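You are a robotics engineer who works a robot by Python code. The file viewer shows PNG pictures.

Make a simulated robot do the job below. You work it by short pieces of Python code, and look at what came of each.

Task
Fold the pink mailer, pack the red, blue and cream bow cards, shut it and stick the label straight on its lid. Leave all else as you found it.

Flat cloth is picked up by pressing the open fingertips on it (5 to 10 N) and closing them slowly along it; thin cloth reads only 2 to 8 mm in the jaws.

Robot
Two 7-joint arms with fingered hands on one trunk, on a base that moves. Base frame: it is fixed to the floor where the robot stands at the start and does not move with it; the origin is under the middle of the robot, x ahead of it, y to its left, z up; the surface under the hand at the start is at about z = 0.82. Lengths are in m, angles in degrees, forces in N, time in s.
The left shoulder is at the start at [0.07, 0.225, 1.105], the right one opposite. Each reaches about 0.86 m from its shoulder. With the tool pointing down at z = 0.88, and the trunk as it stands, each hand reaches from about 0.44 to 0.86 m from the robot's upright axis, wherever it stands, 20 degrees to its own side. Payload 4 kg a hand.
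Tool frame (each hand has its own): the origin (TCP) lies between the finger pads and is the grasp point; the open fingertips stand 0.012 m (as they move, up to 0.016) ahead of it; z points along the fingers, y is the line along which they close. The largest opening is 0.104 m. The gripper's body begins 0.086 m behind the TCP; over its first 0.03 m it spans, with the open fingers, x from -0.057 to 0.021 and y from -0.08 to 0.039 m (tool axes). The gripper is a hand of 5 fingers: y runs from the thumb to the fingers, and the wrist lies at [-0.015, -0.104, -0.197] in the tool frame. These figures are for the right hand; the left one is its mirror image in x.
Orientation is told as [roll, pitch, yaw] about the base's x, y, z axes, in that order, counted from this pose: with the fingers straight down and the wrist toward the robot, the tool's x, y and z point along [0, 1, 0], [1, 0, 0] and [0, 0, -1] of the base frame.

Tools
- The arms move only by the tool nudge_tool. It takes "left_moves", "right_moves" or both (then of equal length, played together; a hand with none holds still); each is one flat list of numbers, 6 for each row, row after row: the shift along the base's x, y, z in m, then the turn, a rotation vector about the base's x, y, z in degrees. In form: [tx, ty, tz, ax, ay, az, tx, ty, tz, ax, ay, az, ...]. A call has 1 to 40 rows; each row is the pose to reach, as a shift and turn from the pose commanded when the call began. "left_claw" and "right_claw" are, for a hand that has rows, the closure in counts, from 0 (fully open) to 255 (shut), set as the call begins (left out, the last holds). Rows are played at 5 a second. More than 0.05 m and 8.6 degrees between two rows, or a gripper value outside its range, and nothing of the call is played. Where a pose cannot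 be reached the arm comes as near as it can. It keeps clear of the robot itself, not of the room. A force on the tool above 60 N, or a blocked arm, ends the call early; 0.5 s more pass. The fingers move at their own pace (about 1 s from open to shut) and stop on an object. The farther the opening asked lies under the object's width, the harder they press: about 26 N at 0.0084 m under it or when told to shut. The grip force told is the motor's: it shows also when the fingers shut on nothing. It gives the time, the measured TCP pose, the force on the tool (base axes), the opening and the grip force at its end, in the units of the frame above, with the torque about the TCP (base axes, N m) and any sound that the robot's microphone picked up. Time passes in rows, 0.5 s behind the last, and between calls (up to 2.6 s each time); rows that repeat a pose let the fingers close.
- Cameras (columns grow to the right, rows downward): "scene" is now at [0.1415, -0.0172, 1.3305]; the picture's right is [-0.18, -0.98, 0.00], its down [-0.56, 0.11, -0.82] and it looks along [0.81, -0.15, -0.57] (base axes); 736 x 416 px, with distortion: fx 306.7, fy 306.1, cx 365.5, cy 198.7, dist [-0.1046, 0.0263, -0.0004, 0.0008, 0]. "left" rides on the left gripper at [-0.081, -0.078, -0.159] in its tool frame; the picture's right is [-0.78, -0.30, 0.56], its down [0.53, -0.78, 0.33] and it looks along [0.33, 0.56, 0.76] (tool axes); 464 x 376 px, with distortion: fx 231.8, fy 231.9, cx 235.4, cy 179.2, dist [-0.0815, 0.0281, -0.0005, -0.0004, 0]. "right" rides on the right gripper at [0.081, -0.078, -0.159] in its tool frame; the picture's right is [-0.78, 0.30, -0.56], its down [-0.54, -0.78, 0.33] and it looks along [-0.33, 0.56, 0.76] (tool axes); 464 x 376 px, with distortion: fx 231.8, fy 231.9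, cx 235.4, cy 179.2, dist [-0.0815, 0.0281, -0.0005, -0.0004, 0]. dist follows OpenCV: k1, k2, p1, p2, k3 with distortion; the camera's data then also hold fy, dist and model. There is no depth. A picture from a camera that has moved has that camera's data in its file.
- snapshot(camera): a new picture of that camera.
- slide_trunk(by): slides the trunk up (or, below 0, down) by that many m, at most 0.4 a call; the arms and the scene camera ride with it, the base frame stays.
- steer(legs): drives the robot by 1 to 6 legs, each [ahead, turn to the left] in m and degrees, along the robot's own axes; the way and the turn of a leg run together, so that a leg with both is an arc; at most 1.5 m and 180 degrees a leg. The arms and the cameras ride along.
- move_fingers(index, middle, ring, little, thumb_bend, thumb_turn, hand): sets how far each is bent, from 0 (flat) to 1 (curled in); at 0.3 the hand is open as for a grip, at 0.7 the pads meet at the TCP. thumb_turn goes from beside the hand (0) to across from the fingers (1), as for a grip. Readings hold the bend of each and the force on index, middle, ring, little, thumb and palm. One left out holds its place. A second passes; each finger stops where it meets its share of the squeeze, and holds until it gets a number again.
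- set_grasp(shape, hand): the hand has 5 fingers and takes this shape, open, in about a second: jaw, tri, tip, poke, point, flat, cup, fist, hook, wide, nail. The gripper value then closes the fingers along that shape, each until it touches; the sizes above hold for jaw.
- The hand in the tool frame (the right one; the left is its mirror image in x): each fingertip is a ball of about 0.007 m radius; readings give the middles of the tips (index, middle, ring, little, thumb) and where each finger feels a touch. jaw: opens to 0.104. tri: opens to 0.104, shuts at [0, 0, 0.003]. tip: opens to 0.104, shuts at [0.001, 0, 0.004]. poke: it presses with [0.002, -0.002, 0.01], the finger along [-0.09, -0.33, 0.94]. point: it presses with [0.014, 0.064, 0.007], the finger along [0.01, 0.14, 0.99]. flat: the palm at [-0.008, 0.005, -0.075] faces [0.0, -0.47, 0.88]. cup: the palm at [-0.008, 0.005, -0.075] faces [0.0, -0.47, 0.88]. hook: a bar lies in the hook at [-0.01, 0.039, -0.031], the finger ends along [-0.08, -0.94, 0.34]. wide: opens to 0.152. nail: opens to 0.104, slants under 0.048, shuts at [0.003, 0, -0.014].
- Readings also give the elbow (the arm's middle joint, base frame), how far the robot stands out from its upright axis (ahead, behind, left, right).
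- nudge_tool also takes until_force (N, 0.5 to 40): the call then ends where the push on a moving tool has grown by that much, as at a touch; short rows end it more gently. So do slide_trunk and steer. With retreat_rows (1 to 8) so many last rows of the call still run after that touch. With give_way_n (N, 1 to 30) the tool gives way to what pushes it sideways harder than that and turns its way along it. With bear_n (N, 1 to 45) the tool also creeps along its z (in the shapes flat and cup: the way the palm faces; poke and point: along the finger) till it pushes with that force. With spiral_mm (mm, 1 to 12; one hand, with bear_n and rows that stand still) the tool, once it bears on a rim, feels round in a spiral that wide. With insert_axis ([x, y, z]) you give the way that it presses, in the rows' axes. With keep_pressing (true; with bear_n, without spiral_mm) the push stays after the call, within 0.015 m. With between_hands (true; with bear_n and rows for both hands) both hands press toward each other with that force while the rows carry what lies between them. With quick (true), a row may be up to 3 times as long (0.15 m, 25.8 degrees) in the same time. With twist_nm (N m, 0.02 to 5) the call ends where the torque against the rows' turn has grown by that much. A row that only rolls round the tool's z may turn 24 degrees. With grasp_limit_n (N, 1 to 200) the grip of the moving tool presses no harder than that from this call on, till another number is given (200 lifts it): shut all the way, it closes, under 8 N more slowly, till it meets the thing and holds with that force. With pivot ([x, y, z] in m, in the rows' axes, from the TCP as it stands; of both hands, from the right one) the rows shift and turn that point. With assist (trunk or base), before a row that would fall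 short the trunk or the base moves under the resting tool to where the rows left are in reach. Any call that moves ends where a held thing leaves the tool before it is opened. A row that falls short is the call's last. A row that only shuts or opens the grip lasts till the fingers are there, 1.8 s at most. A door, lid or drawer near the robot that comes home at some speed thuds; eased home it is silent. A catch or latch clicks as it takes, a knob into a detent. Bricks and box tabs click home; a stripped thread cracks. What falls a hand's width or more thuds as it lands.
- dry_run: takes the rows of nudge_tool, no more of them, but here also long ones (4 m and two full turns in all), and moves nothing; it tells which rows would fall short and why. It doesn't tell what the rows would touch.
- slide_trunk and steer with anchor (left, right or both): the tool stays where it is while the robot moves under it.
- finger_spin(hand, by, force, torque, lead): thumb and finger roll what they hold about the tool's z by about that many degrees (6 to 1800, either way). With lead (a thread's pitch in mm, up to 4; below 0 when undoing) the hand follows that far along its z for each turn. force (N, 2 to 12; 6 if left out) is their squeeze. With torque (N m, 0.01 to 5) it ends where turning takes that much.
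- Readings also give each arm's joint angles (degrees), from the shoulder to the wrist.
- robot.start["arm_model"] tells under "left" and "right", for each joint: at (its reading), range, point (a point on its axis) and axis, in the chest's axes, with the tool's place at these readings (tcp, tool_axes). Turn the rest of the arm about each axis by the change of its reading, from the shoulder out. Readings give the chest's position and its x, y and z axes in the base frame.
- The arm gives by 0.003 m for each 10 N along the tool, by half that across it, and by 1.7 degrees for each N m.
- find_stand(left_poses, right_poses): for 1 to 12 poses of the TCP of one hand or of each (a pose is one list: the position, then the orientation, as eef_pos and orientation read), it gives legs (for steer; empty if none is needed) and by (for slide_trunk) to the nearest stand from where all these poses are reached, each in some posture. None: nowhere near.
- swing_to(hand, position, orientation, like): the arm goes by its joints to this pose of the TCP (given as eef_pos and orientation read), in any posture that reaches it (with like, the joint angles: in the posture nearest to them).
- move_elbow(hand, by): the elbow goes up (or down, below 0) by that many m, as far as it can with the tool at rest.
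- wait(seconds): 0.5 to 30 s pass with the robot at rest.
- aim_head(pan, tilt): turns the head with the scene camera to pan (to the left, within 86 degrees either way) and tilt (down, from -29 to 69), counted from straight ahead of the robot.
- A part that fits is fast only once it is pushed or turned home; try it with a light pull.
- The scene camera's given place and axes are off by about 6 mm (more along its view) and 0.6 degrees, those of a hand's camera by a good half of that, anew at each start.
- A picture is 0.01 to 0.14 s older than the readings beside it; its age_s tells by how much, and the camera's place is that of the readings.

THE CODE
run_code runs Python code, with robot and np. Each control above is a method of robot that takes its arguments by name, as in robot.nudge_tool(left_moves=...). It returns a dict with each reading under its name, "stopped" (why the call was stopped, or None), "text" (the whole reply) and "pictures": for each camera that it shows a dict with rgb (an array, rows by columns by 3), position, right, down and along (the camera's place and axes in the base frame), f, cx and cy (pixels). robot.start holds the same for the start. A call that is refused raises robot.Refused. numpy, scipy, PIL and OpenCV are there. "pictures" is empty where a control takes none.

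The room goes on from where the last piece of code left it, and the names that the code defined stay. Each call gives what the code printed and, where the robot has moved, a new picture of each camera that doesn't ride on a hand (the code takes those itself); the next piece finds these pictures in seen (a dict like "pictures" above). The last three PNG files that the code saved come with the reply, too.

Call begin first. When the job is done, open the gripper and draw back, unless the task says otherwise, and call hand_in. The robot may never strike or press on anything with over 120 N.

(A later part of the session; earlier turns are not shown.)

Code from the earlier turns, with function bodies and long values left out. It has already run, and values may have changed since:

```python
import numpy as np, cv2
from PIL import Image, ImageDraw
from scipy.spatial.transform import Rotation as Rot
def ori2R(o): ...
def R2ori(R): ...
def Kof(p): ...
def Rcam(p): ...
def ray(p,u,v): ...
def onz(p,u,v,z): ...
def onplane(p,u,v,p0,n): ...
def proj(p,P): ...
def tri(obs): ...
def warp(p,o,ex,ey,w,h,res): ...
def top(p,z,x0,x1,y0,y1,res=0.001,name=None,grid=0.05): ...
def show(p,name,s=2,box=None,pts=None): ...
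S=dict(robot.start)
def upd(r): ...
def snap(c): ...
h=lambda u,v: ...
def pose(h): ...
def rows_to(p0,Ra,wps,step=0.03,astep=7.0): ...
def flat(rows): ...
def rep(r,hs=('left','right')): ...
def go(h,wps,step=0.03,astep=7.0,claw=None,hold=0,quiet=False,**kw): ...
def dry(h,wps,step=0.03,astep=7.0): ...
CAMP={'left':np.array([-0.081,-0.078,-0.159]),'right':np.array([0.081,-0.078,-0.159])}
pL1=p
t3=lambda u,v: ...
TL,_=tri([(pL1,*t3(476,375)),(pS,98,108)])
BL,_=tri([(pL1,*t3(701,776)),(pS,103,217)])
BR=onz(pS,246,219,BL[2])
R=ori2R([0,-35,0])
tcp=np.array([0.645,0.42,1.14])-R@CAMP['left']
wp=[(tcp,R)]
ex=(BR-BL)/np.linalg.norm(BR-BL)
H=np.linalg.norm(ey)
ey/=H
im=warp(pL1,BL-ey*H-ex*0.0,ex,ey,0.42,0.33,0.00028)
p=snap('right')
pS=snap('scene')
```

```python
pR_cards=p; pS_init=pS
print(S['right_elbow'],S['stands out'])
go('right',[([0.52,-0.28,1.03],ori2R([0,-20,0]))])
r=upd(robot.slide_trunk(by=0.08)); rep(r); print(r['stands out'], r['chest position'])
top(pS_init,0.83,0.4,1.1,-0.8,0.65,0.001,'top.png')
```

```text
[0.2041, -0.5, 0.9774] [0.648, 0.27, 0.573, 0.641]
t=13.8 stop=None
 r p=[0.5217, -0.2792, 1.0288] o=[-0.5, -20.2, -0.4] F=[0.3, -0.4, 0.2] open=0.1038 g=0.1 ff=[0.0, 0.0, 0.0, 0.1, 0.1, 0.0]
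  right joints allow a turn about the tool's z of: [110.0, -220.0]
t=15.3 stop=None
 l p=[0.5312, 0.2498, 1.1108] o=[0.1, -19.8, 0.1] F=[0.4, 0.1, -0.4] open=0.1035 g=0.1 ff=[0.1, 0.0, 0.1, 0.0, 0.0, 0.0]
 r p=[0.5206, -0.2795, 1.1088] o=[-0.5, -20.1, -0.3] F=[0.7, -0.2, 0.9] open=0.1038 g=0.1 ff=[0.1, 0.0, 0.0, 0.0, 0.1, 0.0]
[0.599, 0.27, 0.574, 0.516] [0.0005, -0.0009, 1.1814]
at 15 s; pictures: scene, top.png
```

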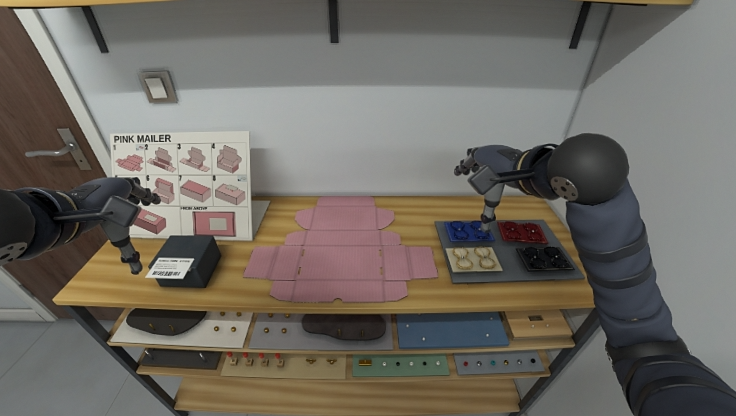

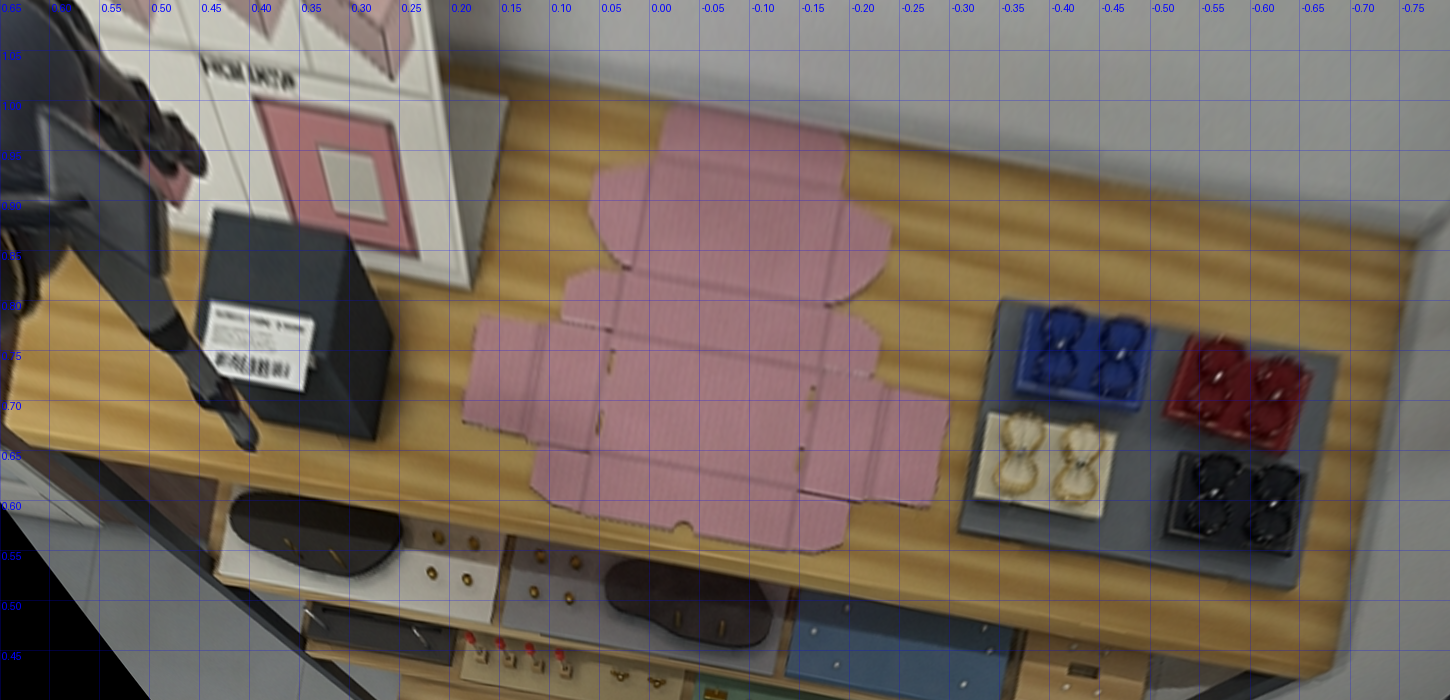

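```python
r=upd(robot.steer(legs=[[0,28],[0.10,0],[0,-38.3]])); rep(r); print(r['robot x, y, heading'], r['stands out'])
r=upd(robot.aim_head(pan=0,tilt=45))
pS=snap('scene'); print(pS['position'],pS['along'])
top(pS,0.83,0.4,1.1,-0.8,0.65,0.001,'top.png')
```

```text
t=19.7 stop=None
 l p=[0.6553, 0.199, 1.1111] o=[-0.3, -19.9, -9.9] F=[0.1, -0.5, 0.4] open=0.1035 g=0.2 ff=[0.1, 0.1, 0.0, 0.1, 0.0, 0.0]
 r p=[0.5523, -0.3185, 1.1102] o=[-0.5, -20.2, -10.5] F=[0.1, 0.4, 0.7] open=0.1037 g=0.3 ff=[0.0, 0.0, 0.0, 0.0, 0.0, 0.1]
[0.0879, 0.0494, -10.3] [0.599, 0.27, 0.574, 0.515]
[0.2226 0.0237 1.3919] [ 0.6957 -0.1233 -0.7077]
at 21 s; pictures: scene, top.png
```

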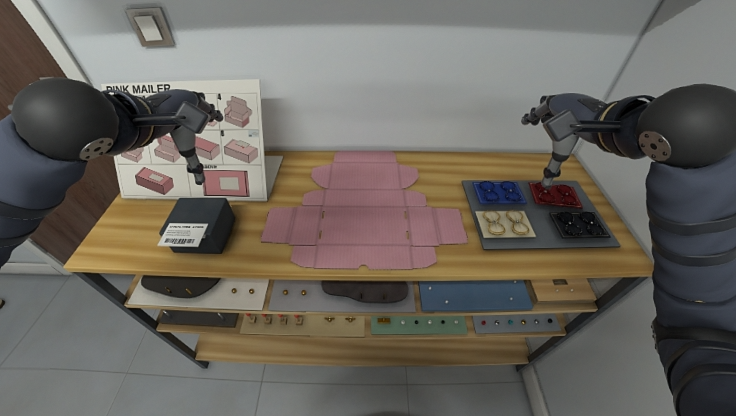

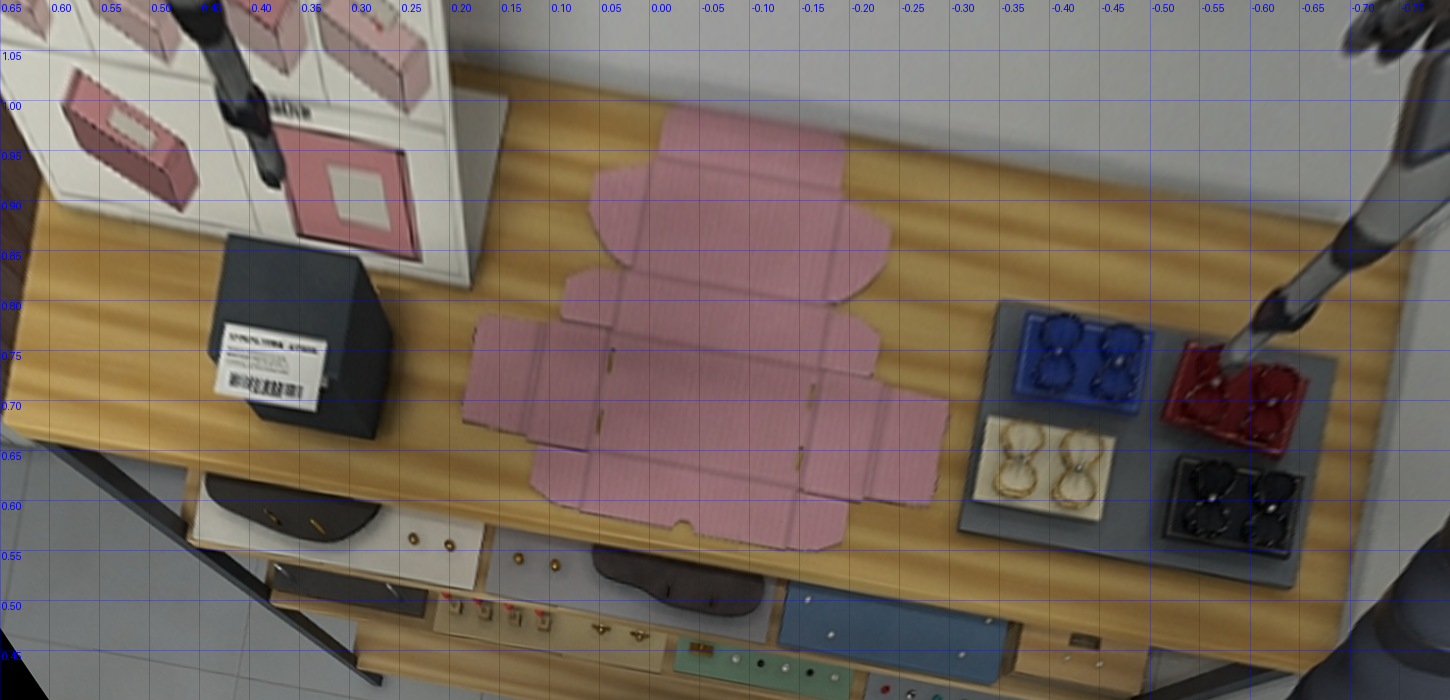

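```python
src3=r'''
YAW0=-10.0; O_W=np.array([0.088,0.049,0.0]); RW=Rot.from_euler('z',YAW0,degrees=True).as_matrix()
def b2w(p): return (np.array(p,float)-O_W)@RW
def w2b(p): return np.array(p,float)@RW.T+O_W
def picW(p):
    q=dict(p); q['position']=b2w(p['position'])
    for k in('right','down','along'): q[k]=np.array(p[k])@RW
    return q
def snap(c): return picW(robot.snapshot(camera=c)['pictures'][c])
def pose(h): return b2w(S[h+'_eef_pos']), RW.T@ori2R(S[h+'_orientation'])
def rowsB(rows): return [list(RW@np.array(r[:3]))+list(RW@np.array(r[3:])) for r in rows]
def tips(h):
    p,R=pose(h); return p+np.array(S[h+'_fingertips'])@R.T
def force(h): return np.array(S[h+'_wrist_force'])@RW
f3=lambda v:'['+' '.join('%.4f'%x for x in v)+']'
f1=lambda v:'['+' '.join('%.1f'%x for x in v)+']'
def rep(r,hs=('left','right')):
    s='t=%.1f stop=%s'%(r['t'],r['stopped'])
    for h in hs:
        p,R=pose(h)
        s+='\n %s p=%s o=%s F=%s open=%s g=%s ff=%s'%(h[0],f3(p),f1(R2ori(R)),f1(force(h)),r.get(h+'_opening'),r.get(h+'_grasp_force'),r.get(h+'_finger forces'))
    for k in r:
        if k not in robot.start and 'pictures' not in k and 'allow a turn' not in k: s+='\n  %s: %s'%(k,r[k])
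    ls=[l for l in r['text'].split('\n') if ('short' in l or 'sound' in l or 'hear' in l)]
    if ls: s+='\n  ## '+' | '.join(ls)
    print(s)
def go(h,wps,step=0.03,astep=7.0,claw=None,hold=0,quiet=False,**kw):
    p0,Ra=pose(h); rows=rows_to(p0,Ra,wps,step,astep); rows+= [rows[-1]]*hold
    assert len(rows)<=40,len(rows)
    a={h+'_moves':flat(rowsB(rows))}
    if claw is not None: a[h+'_claw']=int(claw)
    r=upd(robot.nudge_tool(**a,**kw))
    if not quiet or r['stopped']: rep(r,(h,))
    return r
def go2(wl,wr,step=0.03,astep=7.0,claws=(None,None),hold=0,**kw):
    # waypoint lists of equal length, played in step
    assert len(wl)==len(wr)
    (pl,Rl),(pr,Rr)=pose('left'),pose('right'); out={'left':[],'right':[]}
    cur={'left':(pl,Rl),'right':(pr,Rr)}; st=dict(cur)
    for a,b in zip(wl,wr):
        tg={'left':a,'right':b}; n=1
        for h in tg:
            p1,R1=tg[h]; R1=cur[h][1] if R1 is None else R1; p1=cur[h][0] if p1 is None else np.array(p1,float); tg[h]=(p1,R1)
            n=max(n,len(rows_to(*cur[h],[tg[h]],step,astep)))
        for h in tg:
            (pp,RR),(p1,R1)=cur[h],tg[h]; rv=Rot.from_matrix(R1@RR.T).as_rotvec()
            for i in range(1,n+1):
                p=pp+(p1-pp)*i/n; R=Rot.from_rotvec(rv*i/n).as_matrix()@RR
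                out[h].append(list(p-st[h][0])+list(Rot.from_matrix(R@st[h][1].T).as_rotvec(degrees=True)))
            cur[h]=tg[h]
    a={}
    for h,c in zip(('left','right'),claws):
        out[h]+=[out[h][-1]]*hold; assert len(out[h])<=40,len(out[h])
        a[h+'_moves']=flat(rowsB(out[h]))
        if c is not None: a[h+'_claw']=int(c)
    r=upd(robot.nudge_tool(**a,**kw)); rep(r); return r
def dry(h,wps,step=0.03,astep=7.0):
    p0,Ra=pose(h); rows=rows_to(p0,Ra,wps,step,astep)
    r=robot.dry_run(**{h+'_moves':flat(rowsB(rows))}); return r['text'].split('\n')[0]
def shape(h,s): 
    r=upd(robot.set_grasp(shape=s,hand=h)); return r
def fing(h,**k):
    r=upd(robot.move_fingers(hand=h,**k)); return r
'''
open('mot2.py','w').write(src3); exec(src3)
pS=snap('scene'); pS0=pS
top(pS,0.832,0.45,0.93,-0.3,0.3,0.0005,'top.png')
print(S['text'])
```

```text
t: 20.8
left_eef_pos: [0.6551, 0.199, 1.1114]
left_orientation: [-0.3, -20.0, -9.8]
left_wrist_force: [-0.7, -0.3, 1.1]
left_torque: [0.0, -0.02, -0.02]
left_opening: 0.1035
left_grasp_force: 0.0
left_shape: jaw
left_bend: [0.3, 0.3, 0.3, 0.3, 0.3, 0.97]
left_finger forces: [0.0, 0.0, 0.1, 0.0, 0.1, 0.0]
left_fingertips: [[-0.0062, 0.0581, 0.0025], [0.0112, 0.0599, 0.0042], [0.0275, 0.0596, 0.0], [0.0432, 0.0573, -0.0192], [0.0004, -0.059, 0.0019]]
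left_joint angles: [57.6, 56.7, -34.0, 129.9, 44.3, -90.1, 50.8]
left_elbow: [0.4138, 0.4939, 1.0933]
right_eef_pos: [0.5526, -0.3187, 1.1099]
right_orientation: [-0.5, -20.2, -10.4]
right_wrist_force: [-1.1, 0.1, 0.5]
right_torque: [0.01, 0.02, -0.02]
right_opening: 0.1037
right_grasp_force: 0.0
right_shape: jaw
right_bend: [0.3, 0.3, 0.3, 0.3, 0.3, 0.97]
right_finger forces: [0.0, 0.0, 0.0, 0.0, 0.1, 0.0]
right_fingertips: [[0.0062, 0.0584, 0.0026], [-0.0104, 0.0588, 0.0043], [-0.0276, 0.0593, -0.0006], [-0.0431, 0.057, -0.0191], [-0.0002, -0.059, 0.0016]]
right_joint angles: [41.0, 40.5, -7.1, 131.1, 36.2, -102.7, 30.4]
right_elbow: [0.2579, -0.4291, 1.0048]
trunk travel left (down, up): [-0.677, 0.263]
robot x, y, heading: [0.088, 0.0494, -10.3]
stands out: [0.599, 0.27, 0.573, 0.516]
chest position: [0.0892, 0.0465, 1.182]
chest axes: [[0.9846, -0.1749, -0.0001], [0.1749, 0.9846, 0.0], [0.0002, 0.0, 1.0]]
head pan, tilt: [0.0, 45.0]
at 21 s; pictures: top.png
```

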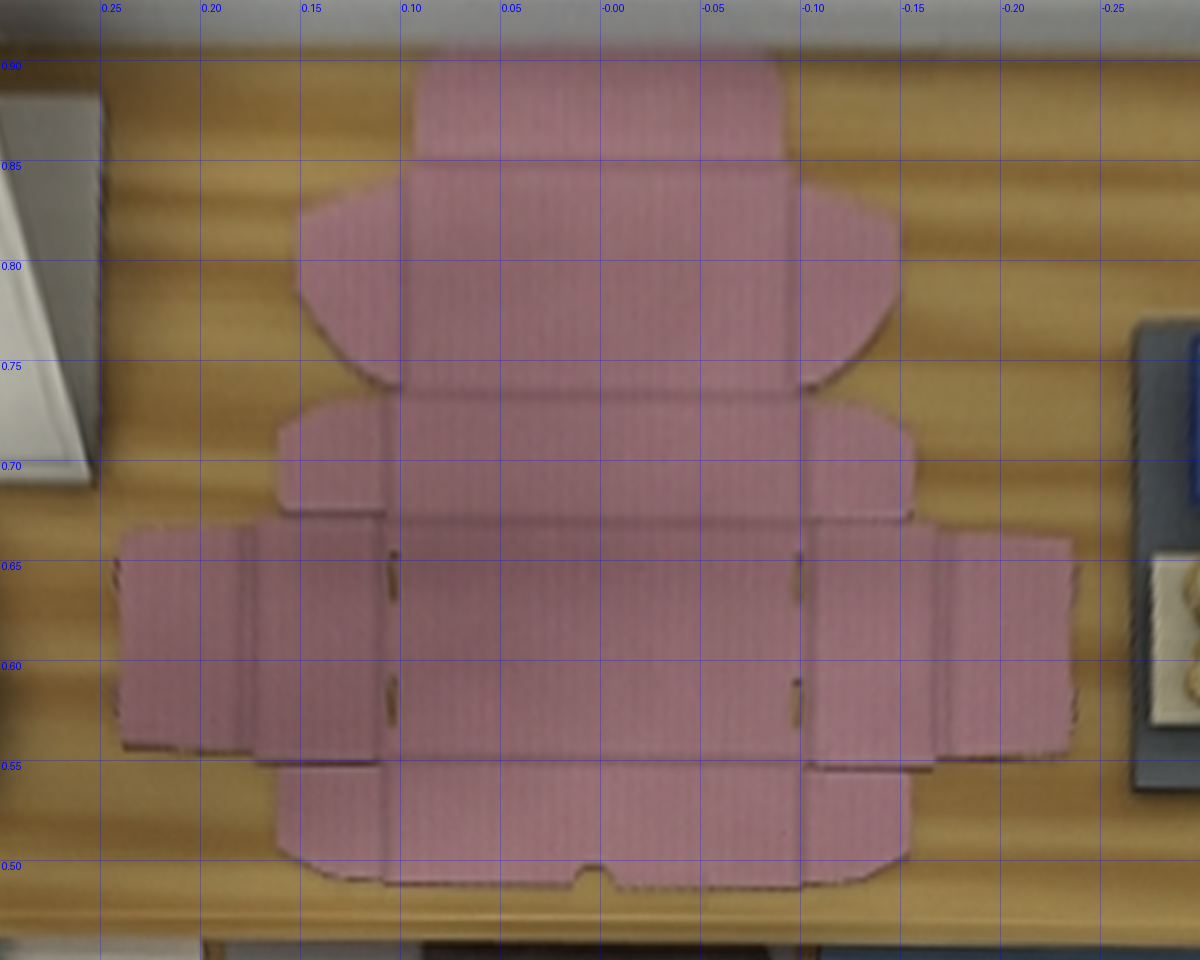

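```python
wl=[([0.50,0.17,0.93],ori2R([0,-40,-25]))]
wr=[([0.50,-0.17,0.93],ori2R([0,-40,25]))]
print(dry('left',wl)); print(dry('right',wr))
go2(wl,wr)
pL=snap('left'); pR=snap('right'); print(pL['position'],pR['position'])
show(pL,'left.png',3); show(pR,'right.png',3)
```

```text
every row is in reach
every row is in reach
t=23.0 stop=None
 l p=[0.4985 0.1728 0.9306] o=[0.2 -40.0 -25.0] F=[-0.2 -0.0 0.1] open=0.1035 g=0.1 ff=[0.0, 0.0, 0.0, 0.1, 0.0, 0.0]
 r p=[0.4993 -0.1690 0.9283] o=[0.0 -39.8 24.9] F=[0.4 -0.5 0.1] open=0.1037 g=0.0 ff=[0.0, 0.0, 0.1, 0.1, 0.1, 0.0]
[0.31772032 0.16761805 1.0011    ] [ 0.31777288 -0.1620817   1.0014    ]
at 23 s; pictures: scene, left.png, right.png
```

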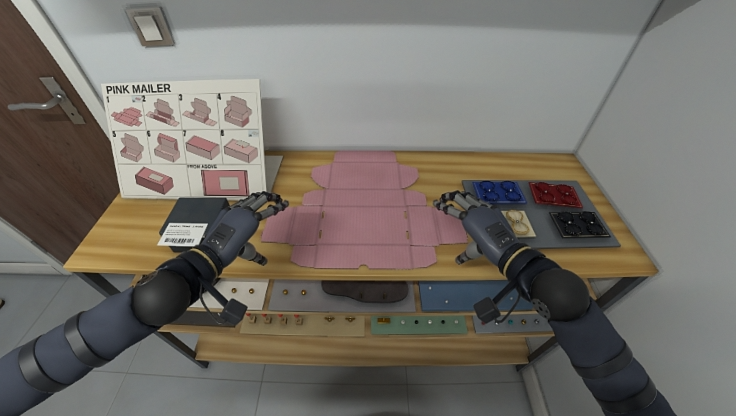

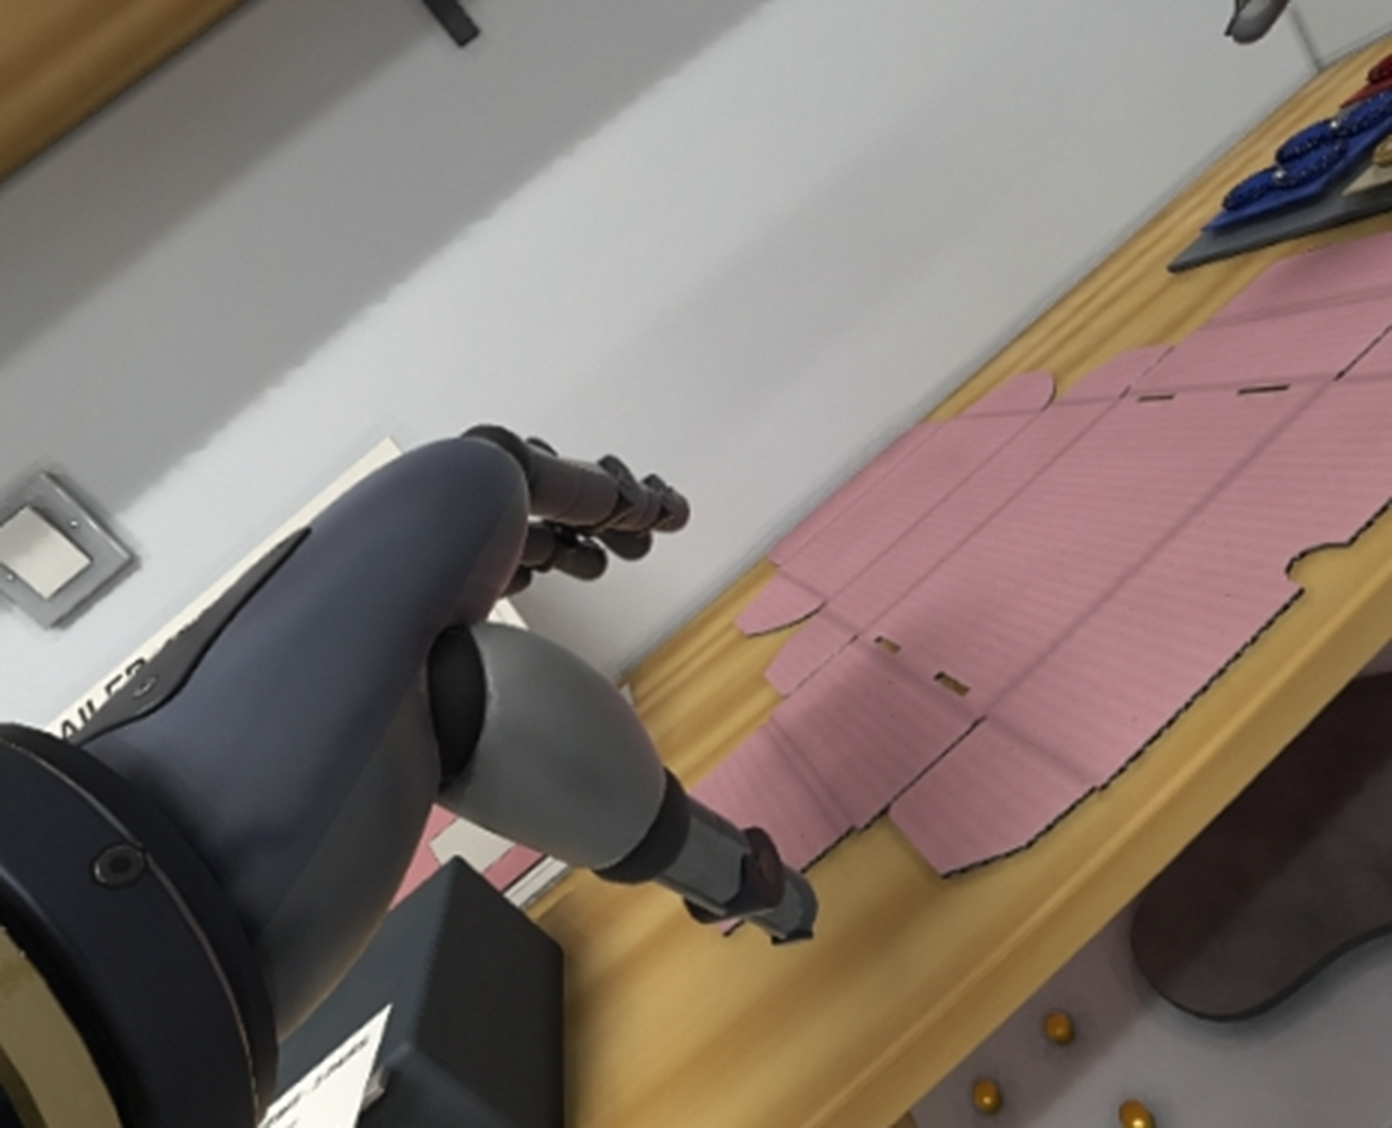

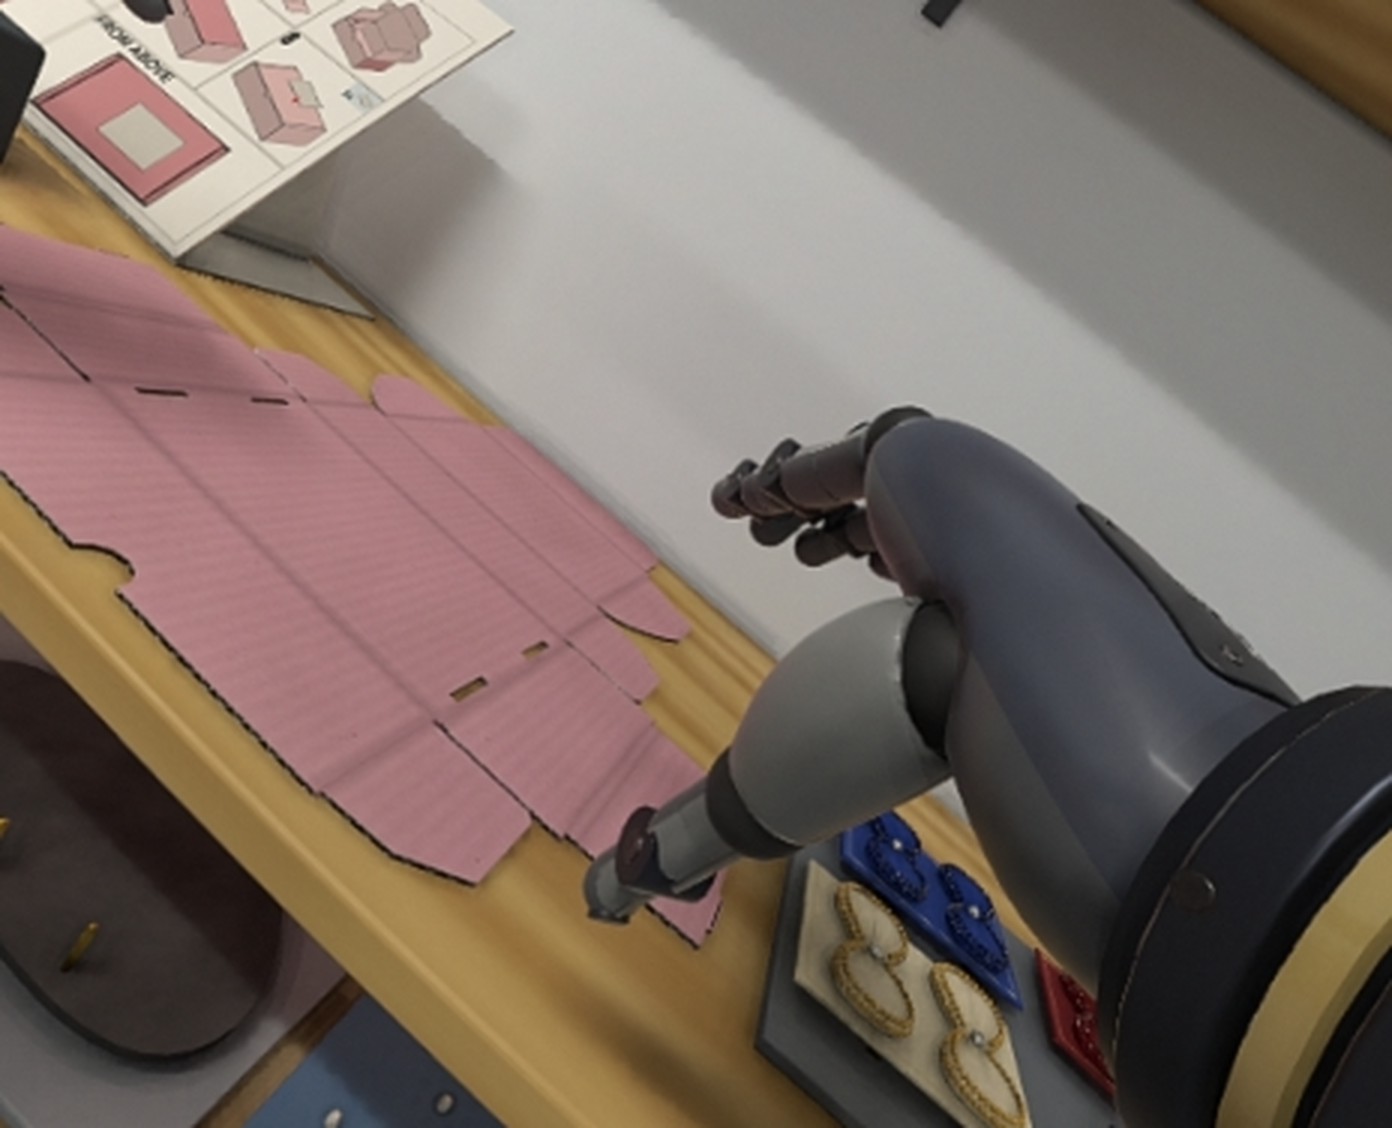

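```python
go2([([0.45,0.25,1.0],ori2R([0,-40,-25]))],[([0.52,-0.05,1.05],ori2R([0,-30,60]))])
FT={}
fing('right',thumb_turn=0.0,thumb_bend=0.0)
for b in [0,0.1,0.2,0.3,0.4,0.5,0.6,0.7,0.8,0.9,1.0]:
    r=fing('right',index=b,middle=b,ring=b,little=b); FT[b]=np.array(r['right_fingertips']); print(b,r['right_bend'],r['right_fingertips'][:4])
fing('right',index=0,middle=0,ring=0,little=0)
TT={}
for t in [0,0.5,1.0]:
    for b in [0,0.3,0.5,0.7,1.0]:
        r=fing('right',thumb_turn=t,thumb_bend=b); TT[t,b]=r['right_fingertips'][4]; print(t,b,r['right_bend'][4:],TT[t,b])
```

```text
t=24.9 stop=None
 l p=[0.4503 0.2467 0.9991] o=[0.1 -39.9 -25.2] F=[0.6 0.4 -0.2] open=0.1035 g=0.1 ff=[0.0, 0.0, 0.0, 0.0, 0.0, 0.0]
 r p=[0.5187 -0.0501 1.0502] o=[0.1 -29.9 60.1] F=[0.4 -0.9 0.1] open=0.1037 g=0.0 ff=[0.0, 0.0, 0.0, 0.0, 0.1, 0.0]
0 [0.2, 0.06, 0.0, 0.0, 0.02, 0.32] [[0.0086, 0.0721, -0.0029], [-0.0112, 0.0981, -0.0131], [-0.0333, 0.0977, -0.0245], [-0.0532, 0.0754, -0.0358]]
0.1 [0.09, 0.1, 0.1, 0.08, 0.05, 0.0] [[0.0105, 0.0864, -0.0136], [-0.0099, 0.093, -0.0082], [-0.0314, 0.086, -0.0129], [-0.0507, 0.0702, -0.03]]
0.2 [0.22, 0.2, 0.2, 0.2, 0.05, 0.0] [[0.0071, 0.0694, -0.0023], [-0.0107, 0.0772, 0.0], [-0.0284, 0.0725, -0.0045], [-0.0464, 0.0629, -0.0226]]
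0.3 [0.31, 0.3, 0.3, 0.3, 0.05, 0.0] [[0.0063, 0.0564, 0.0033], [-0.0113, 0.0593, 0.004], [-0.0264, 0.0588, 0.0003], [-0.044, 0.0565, -0.0192]]
0.4 [0.35, 0.4, 0.4, 0.39, 0.05, 0.0] [[0.0062, 0.0538, 0.0024], [-0.0105, 0.0457, 0.0032], [-0.0265, 0.0477, 0.0003], [-0.0428, 0.048, -0.0153]]
0.5 [0.5, 0.5, 0.5, 0.41, 0.04, 0.0] [[0.0065, 0.0327, 0.0037], [-0.0109, 0.0329, 0.0037], [-0.0267, 0.0331, -0.0006], [-0.0447, 0.0458, -0.0138]]
0.6 [0.6, 0.6, 0.6, 0.46, 0.04, 0.0] [[0.0057, 0.0197, 0.004], [-0.0106, 0.0201, 0.0036], [-0.0276, 0.0206, -0.0007], [-0.0454, 0.0385, -0.0119]]
0.7 [0.69, 0.7, 0.7, 0.58, 0.04, 0.0] [[0.0058, 0.0073, 0.0042], [-0.0117, 0.0076, 0.0042], [-0.0279, 0.008, 0.0003], [-0.0409, 0.021, -0.0095]]
0.8 [0.77, 0.79, 0.79, 0.68, 0.04, 0.0] [[0.005, -0.0071, -0.0062], [-0.0103, -0.0085, -0.0136], [-0.0247, -0.0101, -0.0171], [-0.0411, 0.0097, -0.011]]
0.9 [0.84, 0.89, 0.89, 0.74, 0.04, 0.0] [[0.0049, -0.0159, -0.0231], [-0.0095, -0.0149, -0.0366], [-0.024, -0.0177, -0.0409], [-0.0417, -0.0007, -0.0136]]
1.0 [0.92, 0.99, 0.99, 0.83, 0.04, 0.0] [[0.0039, -0.0168, -0.0419], [-0.0087, -0.0082, -0.0569], [-0.0251, -0.0121, -0.0613], [-0.033, -0.02, -0.0299]]
0 0 [0.03, 0.0] [0.1066, -0.0446, -0.0894]
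0 0.3 [0.29, 0.01] [0.108, -0.0284, -0.08]
0 0.5 [0.4, 0.09] [0.1034, -0.011, -0.0734]
0 0.7 [0.33, 0.11] [0.0933, 0.0156, -0.0658]
0 1.0 [0.98, 0.25] [0.0547, 0.042, -0.0529]
0.5 0 [0.1, 0.38] [0.0788, -0.0651, -0.0328]
0.5 0.3 [0.31, 0.5] [0.0711, -0.0559, -0.0217]
0.5 0.5 [0.32, 0.59] [0.0688, -0.0437, -0.0169]
0.5 0.7 [0.14, 0.47] [0.0642, -0.0172, -0.0114]
0.5 1.0 [0.93, 0.25] [0.0399, 0.0299, -0.0272]
1.0 0 [0.2, 0.44] [0.0755, -0.0665, -0.0298]
1.0 0.3 [0.32, 0.95] [0.0072, -0.0599, 0.0022]
1.0 0.5 [0.32, 1.0] [-0.0014, -0.0491, 0.0039]
1.0 0.7 [0.32, 1.0] [-0.001, -0.0168, 0.0053]
1.0 1.0 [0.12, 0.94] [0.0035, 0.0132, -0.0021]
at 58 s; pictures: scene
```

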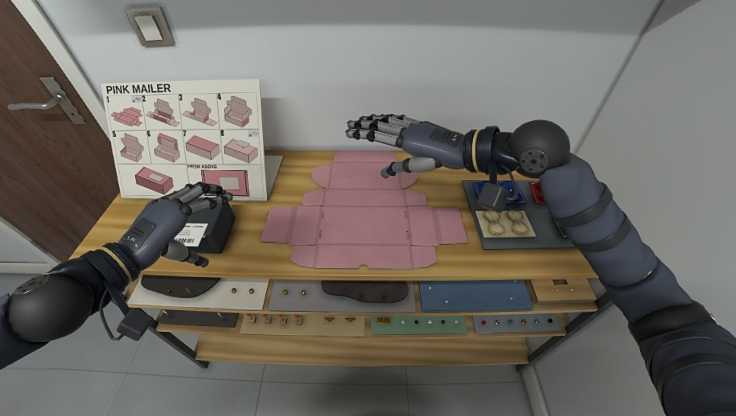

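```python
x=np.array([-0.6,0,0.8]); z0=np.cross(x,[0,1,0]); a=np.array([0,1.,0])
Rside=np.array([x,0.6*a-0.8*z0,0.8*a+0.6*z0]).T
wp=[([0.45,0.0,1.12],Rside)]
print(dry('right',wp))
shape('right','jaw')
go('right',wp)
def hand_view(h,p):
    pp,R=pose(h)
    im=warp(p,pp+R@np.array([0,-0.14,-0.20]),R[:,1],R[:,2],0.28,0.24,0.0006)
    im=Image.fromarray(im); d=ImageDraw.Draw(im,'RGBA')
    for y in np.arange(-0.14,0.14,0.02): d.line([((y+0.14)/0.0006,0),((y+0.14)/0.0006,400)],fill=(0,255,0,200 if abs(y)<1e-6 else 50))
    for z in np.arange(-0.2,0.04,0.02): d.line([(0,(z+0.2)/0.0006),(466,(z+0.2)/0.0006)],fill=(0,255,0,200 if abs(z)<1e-6 else 50))
    return im
ims=[]; SH={}
for s in ['jaw','poke','point','flat','hook','nail']:
    r=shape('right',s); r=upd(robot.wait(seconds=1)); SH[s]=r['right_fingertips']; print(s,r['right_bend'],SH[s])
    im=hand_view('right',snap('scene')); ImageDraw.Draw(im).text((5,5),s,fill=(255,255,0)); ims.append(im)
def sheet(ims,name,n=3):
    w,h=ims[0].size; o=Image.new('RGB',(w*n,h*((len(ims)+n-1)//n)))
    for i,m in enumerate(ims): o.paste(m,(i%n*w,i//n*h))
    o.save(name)
sheet(ims,'shapes.png')
```

```text
every row is in reach
t=61.4 stop=None
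 r p=[0.4510 -0.0015 1.1207] o=[65.7 -28.5 42.8] F=[0.5 0.3 -0.7] open=0.0989 g=0.1 ff=[0.1, 0.0, 0.1, 0.0, 0.0, 0.0]
jaw [0.33, 0.3, 0.3, 0.3, 0.08, 0.97] [[0.0063, 0.0537, 0.004], [-0.0112, 0.0586, 0.0043], [-0.0266, 0.059, 0.0007], [-0.0428, 0.0572, -0.0193], [-0.0004, -0.0593, 0.0011]]
poke [0.73, 0.93, 0.95, 0.96, 1.0, 0.86] [[0.0037, -0.008, -0.0001], [-0.0093, -0.0041, -0.047], [-0.0259, -0.0073, -0.0552], [-0.0368, -0.0081, -0.0608], [0.0166, 0.0082, -0.0391]]
point [0.29, 1.0, 1.0, 1.0, 0.99, 0.87] [[0.0148, 0.0628, 0.0001], [-0.0102, -0.0069, -0.0585], [-0.0233, -0.0094, -0.062], [-0.0374, -0.0099, -0.0661], [0.0165, 0.0312, -0.0266]]
flat [0.01, 0.0, 0.0, 0.0, 0.7, 0.0] [[0.0112, 0.0934, -0.0211], [-0.0112, 0.1057, -0.0187], [-0.0328, 0.0982, -0.0243], [-0.0542, 0.0759, -0.0357], [0.0404, 0.0571, -0.0471]]
hook [0.59, 0.53, 0.58, 0.68, 0.75, 0.13] [[0.0084, 0.033, -0.0159], [-0.0104, 0.0373, -0.0109], [-0.0286, 0.031, -0.0157], [-0.0467, 0.0216, -0.0308], [0.0498, 0.0489, -0.042]]
nail [0.3, 0.93, 0.95, 0.96, 0.3, 0.97] [[0.0003, 0.0591, 0.0023], [-0.0094, -0.0045, -0.0468], [-0.0251, -0.0069, -0.0549], [-0.0358, -0.0079, -0.0622], [0.0, -0.0585, 0.0017]]
at 74 s; pictures: scene, shapes.png
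```

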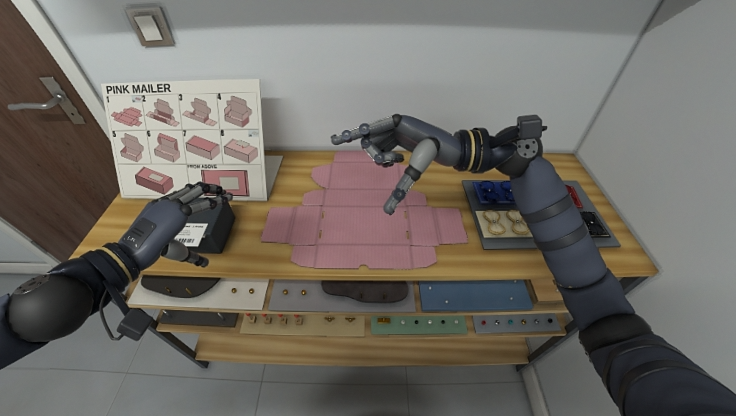

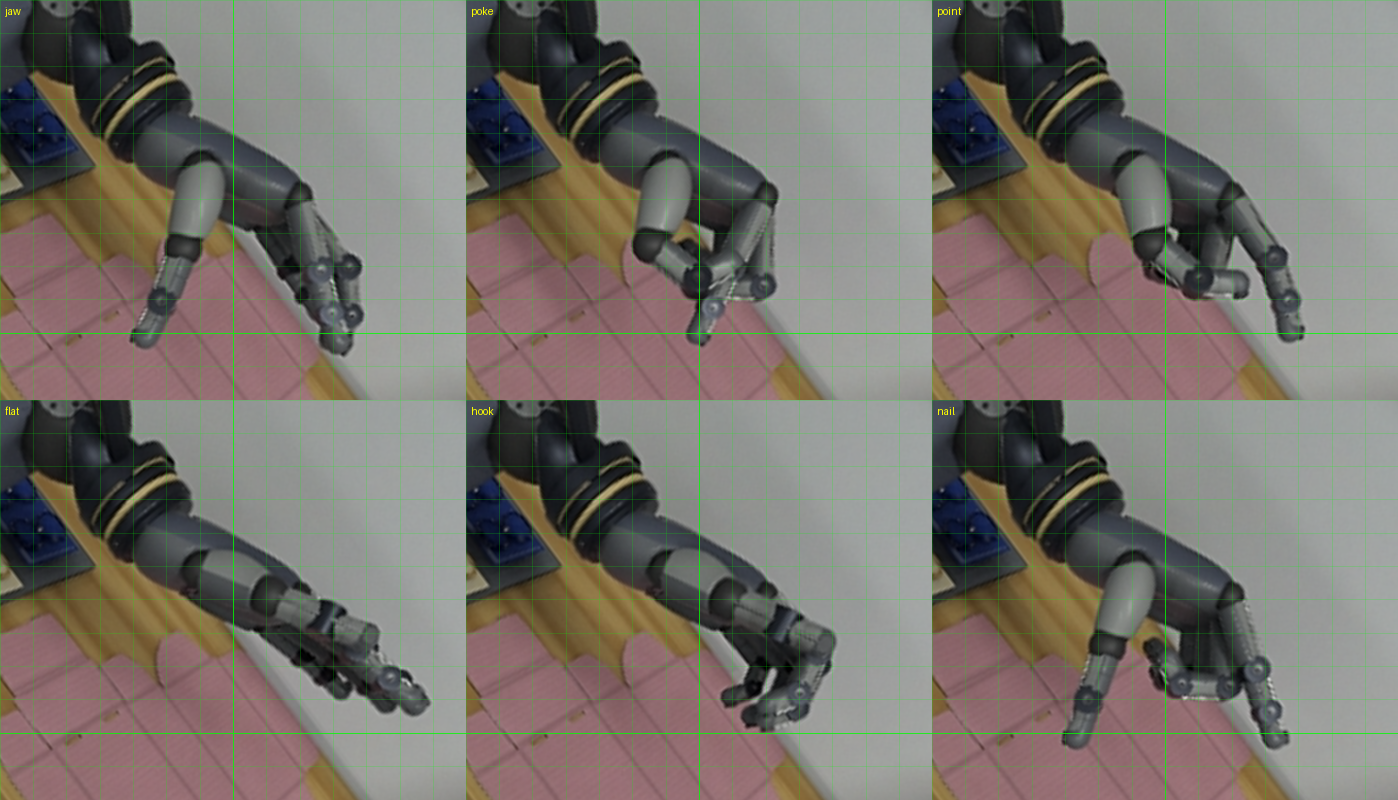

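```python
shape('right','jaw')
go('right',[([0.45,-0.25,1.02],ori2R([0,-30,30]))])
RL=ori2R([0,0,-40])
go('left',[([0.55,0.10,0.95],ori2R([0,-15,-35])),([0.62,0.04,0.87],RL)],claw=120)
print(tips('left'), S['left_joint angles'])
r=go('left',[([0.62,0.04,0.825],RL)],step=0.0015,until_force=2.5)
print(tips('left')); print(r['text'])
```

```text
t=77.8 stop=None
 r p=[0.4483 -0.2492 1.0212] o=[-0.1 -30.4 30.0] F=[0.0 0.4 -0.3] open=0.1038 g=0.1 ff=[0.0, 0.0, 0.0, 0.1, 0.1, 0.0]
t=81.6 stop=None
 l p=[0.6198 0.0390 0.8682] o=[0.0 -0.1 -39.9] F=[-0.2 0.3 0.8] open=0.0547 g=0.0 ff=[0.0, 0.1, 0.0, 0.0, 0.0, 0.0]
[[0.64179858 0.01258487 0.864059  ]
 [0.65261474 0.02583101 0.86345865]
 [0.66435528 0.0373918  0.86846144]
 [0.675611   0.04792411 0.88046473]
 [0.5924693  0.0617819  0.86463787]] [52.0, 20.6, -51.5, 84.2, 47.1, -68.1, 6.3]
t=87.2 stop=stopped in row 26 (left hand): the force on the tool changed by as much as was asked; the commanded pose now lies on the row's line, as far along as the tool got
 l p=[0.6216 0.0394 0.8349] o=[0.0 -0.2 -39.9] F=[-0.5 0.2 1.0] open=0.0553 g=0.0 ff=[0.6, 0.1, 0.0, 0.1, 0.0, 0.0]
  left_touch: [[-0.0106, 0.0369, 0.0119], None, None, None, None]
  stopped in row 26 (left hand): the force on the tool changed by as much as was asked; the commanded pose now lies on the row's line, as far along as the tool got
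[[0.64355937 0.01299131 0.83081801]
 [0.65509005 0.02537933 0.83092115]
 [0.66611018 0.03780317 0.83522287]
 [0.67734983 0.04834892 0.84722943]
 [0.5942294  0.06218892 0.83127575]]
t: 87.2
left_eef_pos: [0.707, -0.0201, 0.8349]
left_orientation: [0.0, -0.2, -49.9]
left_wrist_force: [-0.5, 0.3, 1.0]
left_torque: [-0.03, -0.01, 0.03]
left_opening: 0.0553
left_grasp_force: 0.0
left_shape: jaw
left_bend: [0.49, 0.49, 0.49, 0.49, 0.5, 1.0]
left_finger forces: [0.6, 0.1, 0.0, 0.1, 0.0, 0.0]
left_fingertips: [[-0.0062, 0.0338, 0.0042], [0.0107, 0.0347, 0.0041], [0.0273, 0.0352, -0.0002], [0.0426, 0.0371, -0.0122], [-0.0001, -0.0356, 0.0035]]
left_touch: [[-0.0106, 0.0369, 0.0119], -, -, -, -]
left_joint angles: [49.3, 20.2, -52.2, 81.6, 45.9, -64.0, 4.6]
left_elbow: [0.458, 0.3098, 0.9831]
right_eef_pos: [0.4868, -0.2752, 1.0214]
right_orientation: [-0.1, -30.4, 20.1]
right_wrist_force: [-0.4, 0.8, -0.1]
right_torque: [0.04, 0.04, -0.01]
right_opening: 0.1038
right_grasp_force: 0.0
right_shape: jaw
right_bend: [0.3, 0.3, 0.3, 0.32, 0.3, 0.97]
right_finger forces: [0.0, 0.0, 0.1, 0.0, 0.0, 0.1]
right_fingertips: [[0.0065, 0.0578, 0.0029], [-0.0109, 0.0588, 0.0038], [-0.0272, 0.06, 0.0002], [-0.0432, 0.0555, -0.0177], [0.0, -0.0585, 0.0017]]
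right_joint angles: [-13.2, 59.7, 18.0, 139.3, 62.8, -46.6, 8.7]
right_elbow: [0.0517, -0.4674, 1.0198]
left joints allow a turn about the tool's z of: [80.0, -130.0]
trunk travel left (down, up): [-0.676, 0.264]
robot x, y, heading: [0.088, 0.0494, -10.3]
stands out: [0.69, 0.27, 0.405, 0.594]
chest position: [0.089, 0.0476, 1.1817]
chest axes: [[0.9846, -0.175, 0.0], [0.175, 0.9846, 0.0001], [0.0, -0.0001, 1.0]]
head pan, tilt: [0.0, 45.0]
stopped in row 26 (left hand): the force on the tool changed by as much as was asked; the commanded pose now lies on the row's line, as far along as the tool got
at 87 s; pictures: scene
```

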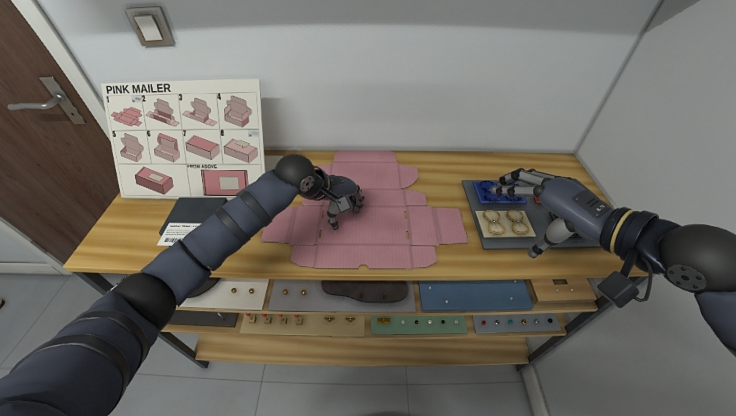

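```python
ZB=0.823; ZT=0.8212
CAL=[]
go('left',[([0.62,0.04,0.90],RL)],claw=0,quiet=True)
for pos,o in [([0.62,0.12,0.92],[0,0,-40]),([0.62,0.15,0.93],[0,-15,-75]),([0.66,0.20,0.95],[0,0,0]),([0.60,0.08,0.92],[0,-10,10]),([0.55,0.12,0.92],[0,-30,-30])]:
    go('left',[(pos,ori2R(o))],quiet=True); upd(robot.wait(seconds=0.5)); CAL.append(('left',snap('left')))
go('left',[([0.45,0.27,1.0],ori2R([0,-30,-25]))],quiet=True)
for pos,o in [([0.55,-0.12,0.92],[0,-30,30]),([0.62,-0.12,0.92],[0,0,40]),([0.62,-0.15,0.93],[0,-15,75]),([0.66,-0.20,0.95],[0,0,0]),([0.60,-0.08,0.92],[0,-10,-10])]:
    go('right',[(pos,ori2R(o))],quiet=True); upd(robot.wait(seconds=0.5)); CAL.append(('right',snap('right')))
go('right',[([0.45,-0.25,1.0],ori2R([0,-30,15]))])
CAL.append(('scene',snap('scene')))
ims=[top(p,ZB,0.45,0.93,-0.3,0.3,0.0015) for c,p in CAL]
sheet(ims,'cal.png',4)
```

```text
t=115.3 stop=None
 r p=[0.4679 -0.2307 0.9924] o=[0.6 -27.8 11.9] F=[0.1 -0.5 -0.7] open=0.1038 g=0.1 ff=[0.1, 0.0, 0.0, 0.1, 0.0, 0.0]
  right hand out of reach, approached as far as the arm can: row 9 (row 9: joint 4 at its end (1 is at the shoulder); short by 0.028 m and 3.0 degrees)
  ## right hand out of reach, approached as far as the arm can: row 9 (row 9: joint 4 at its end (1 is at the shoulder); short by 0.028 m and 3.0 degrees)
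at 115 s; pictures: scene, cal.png
```

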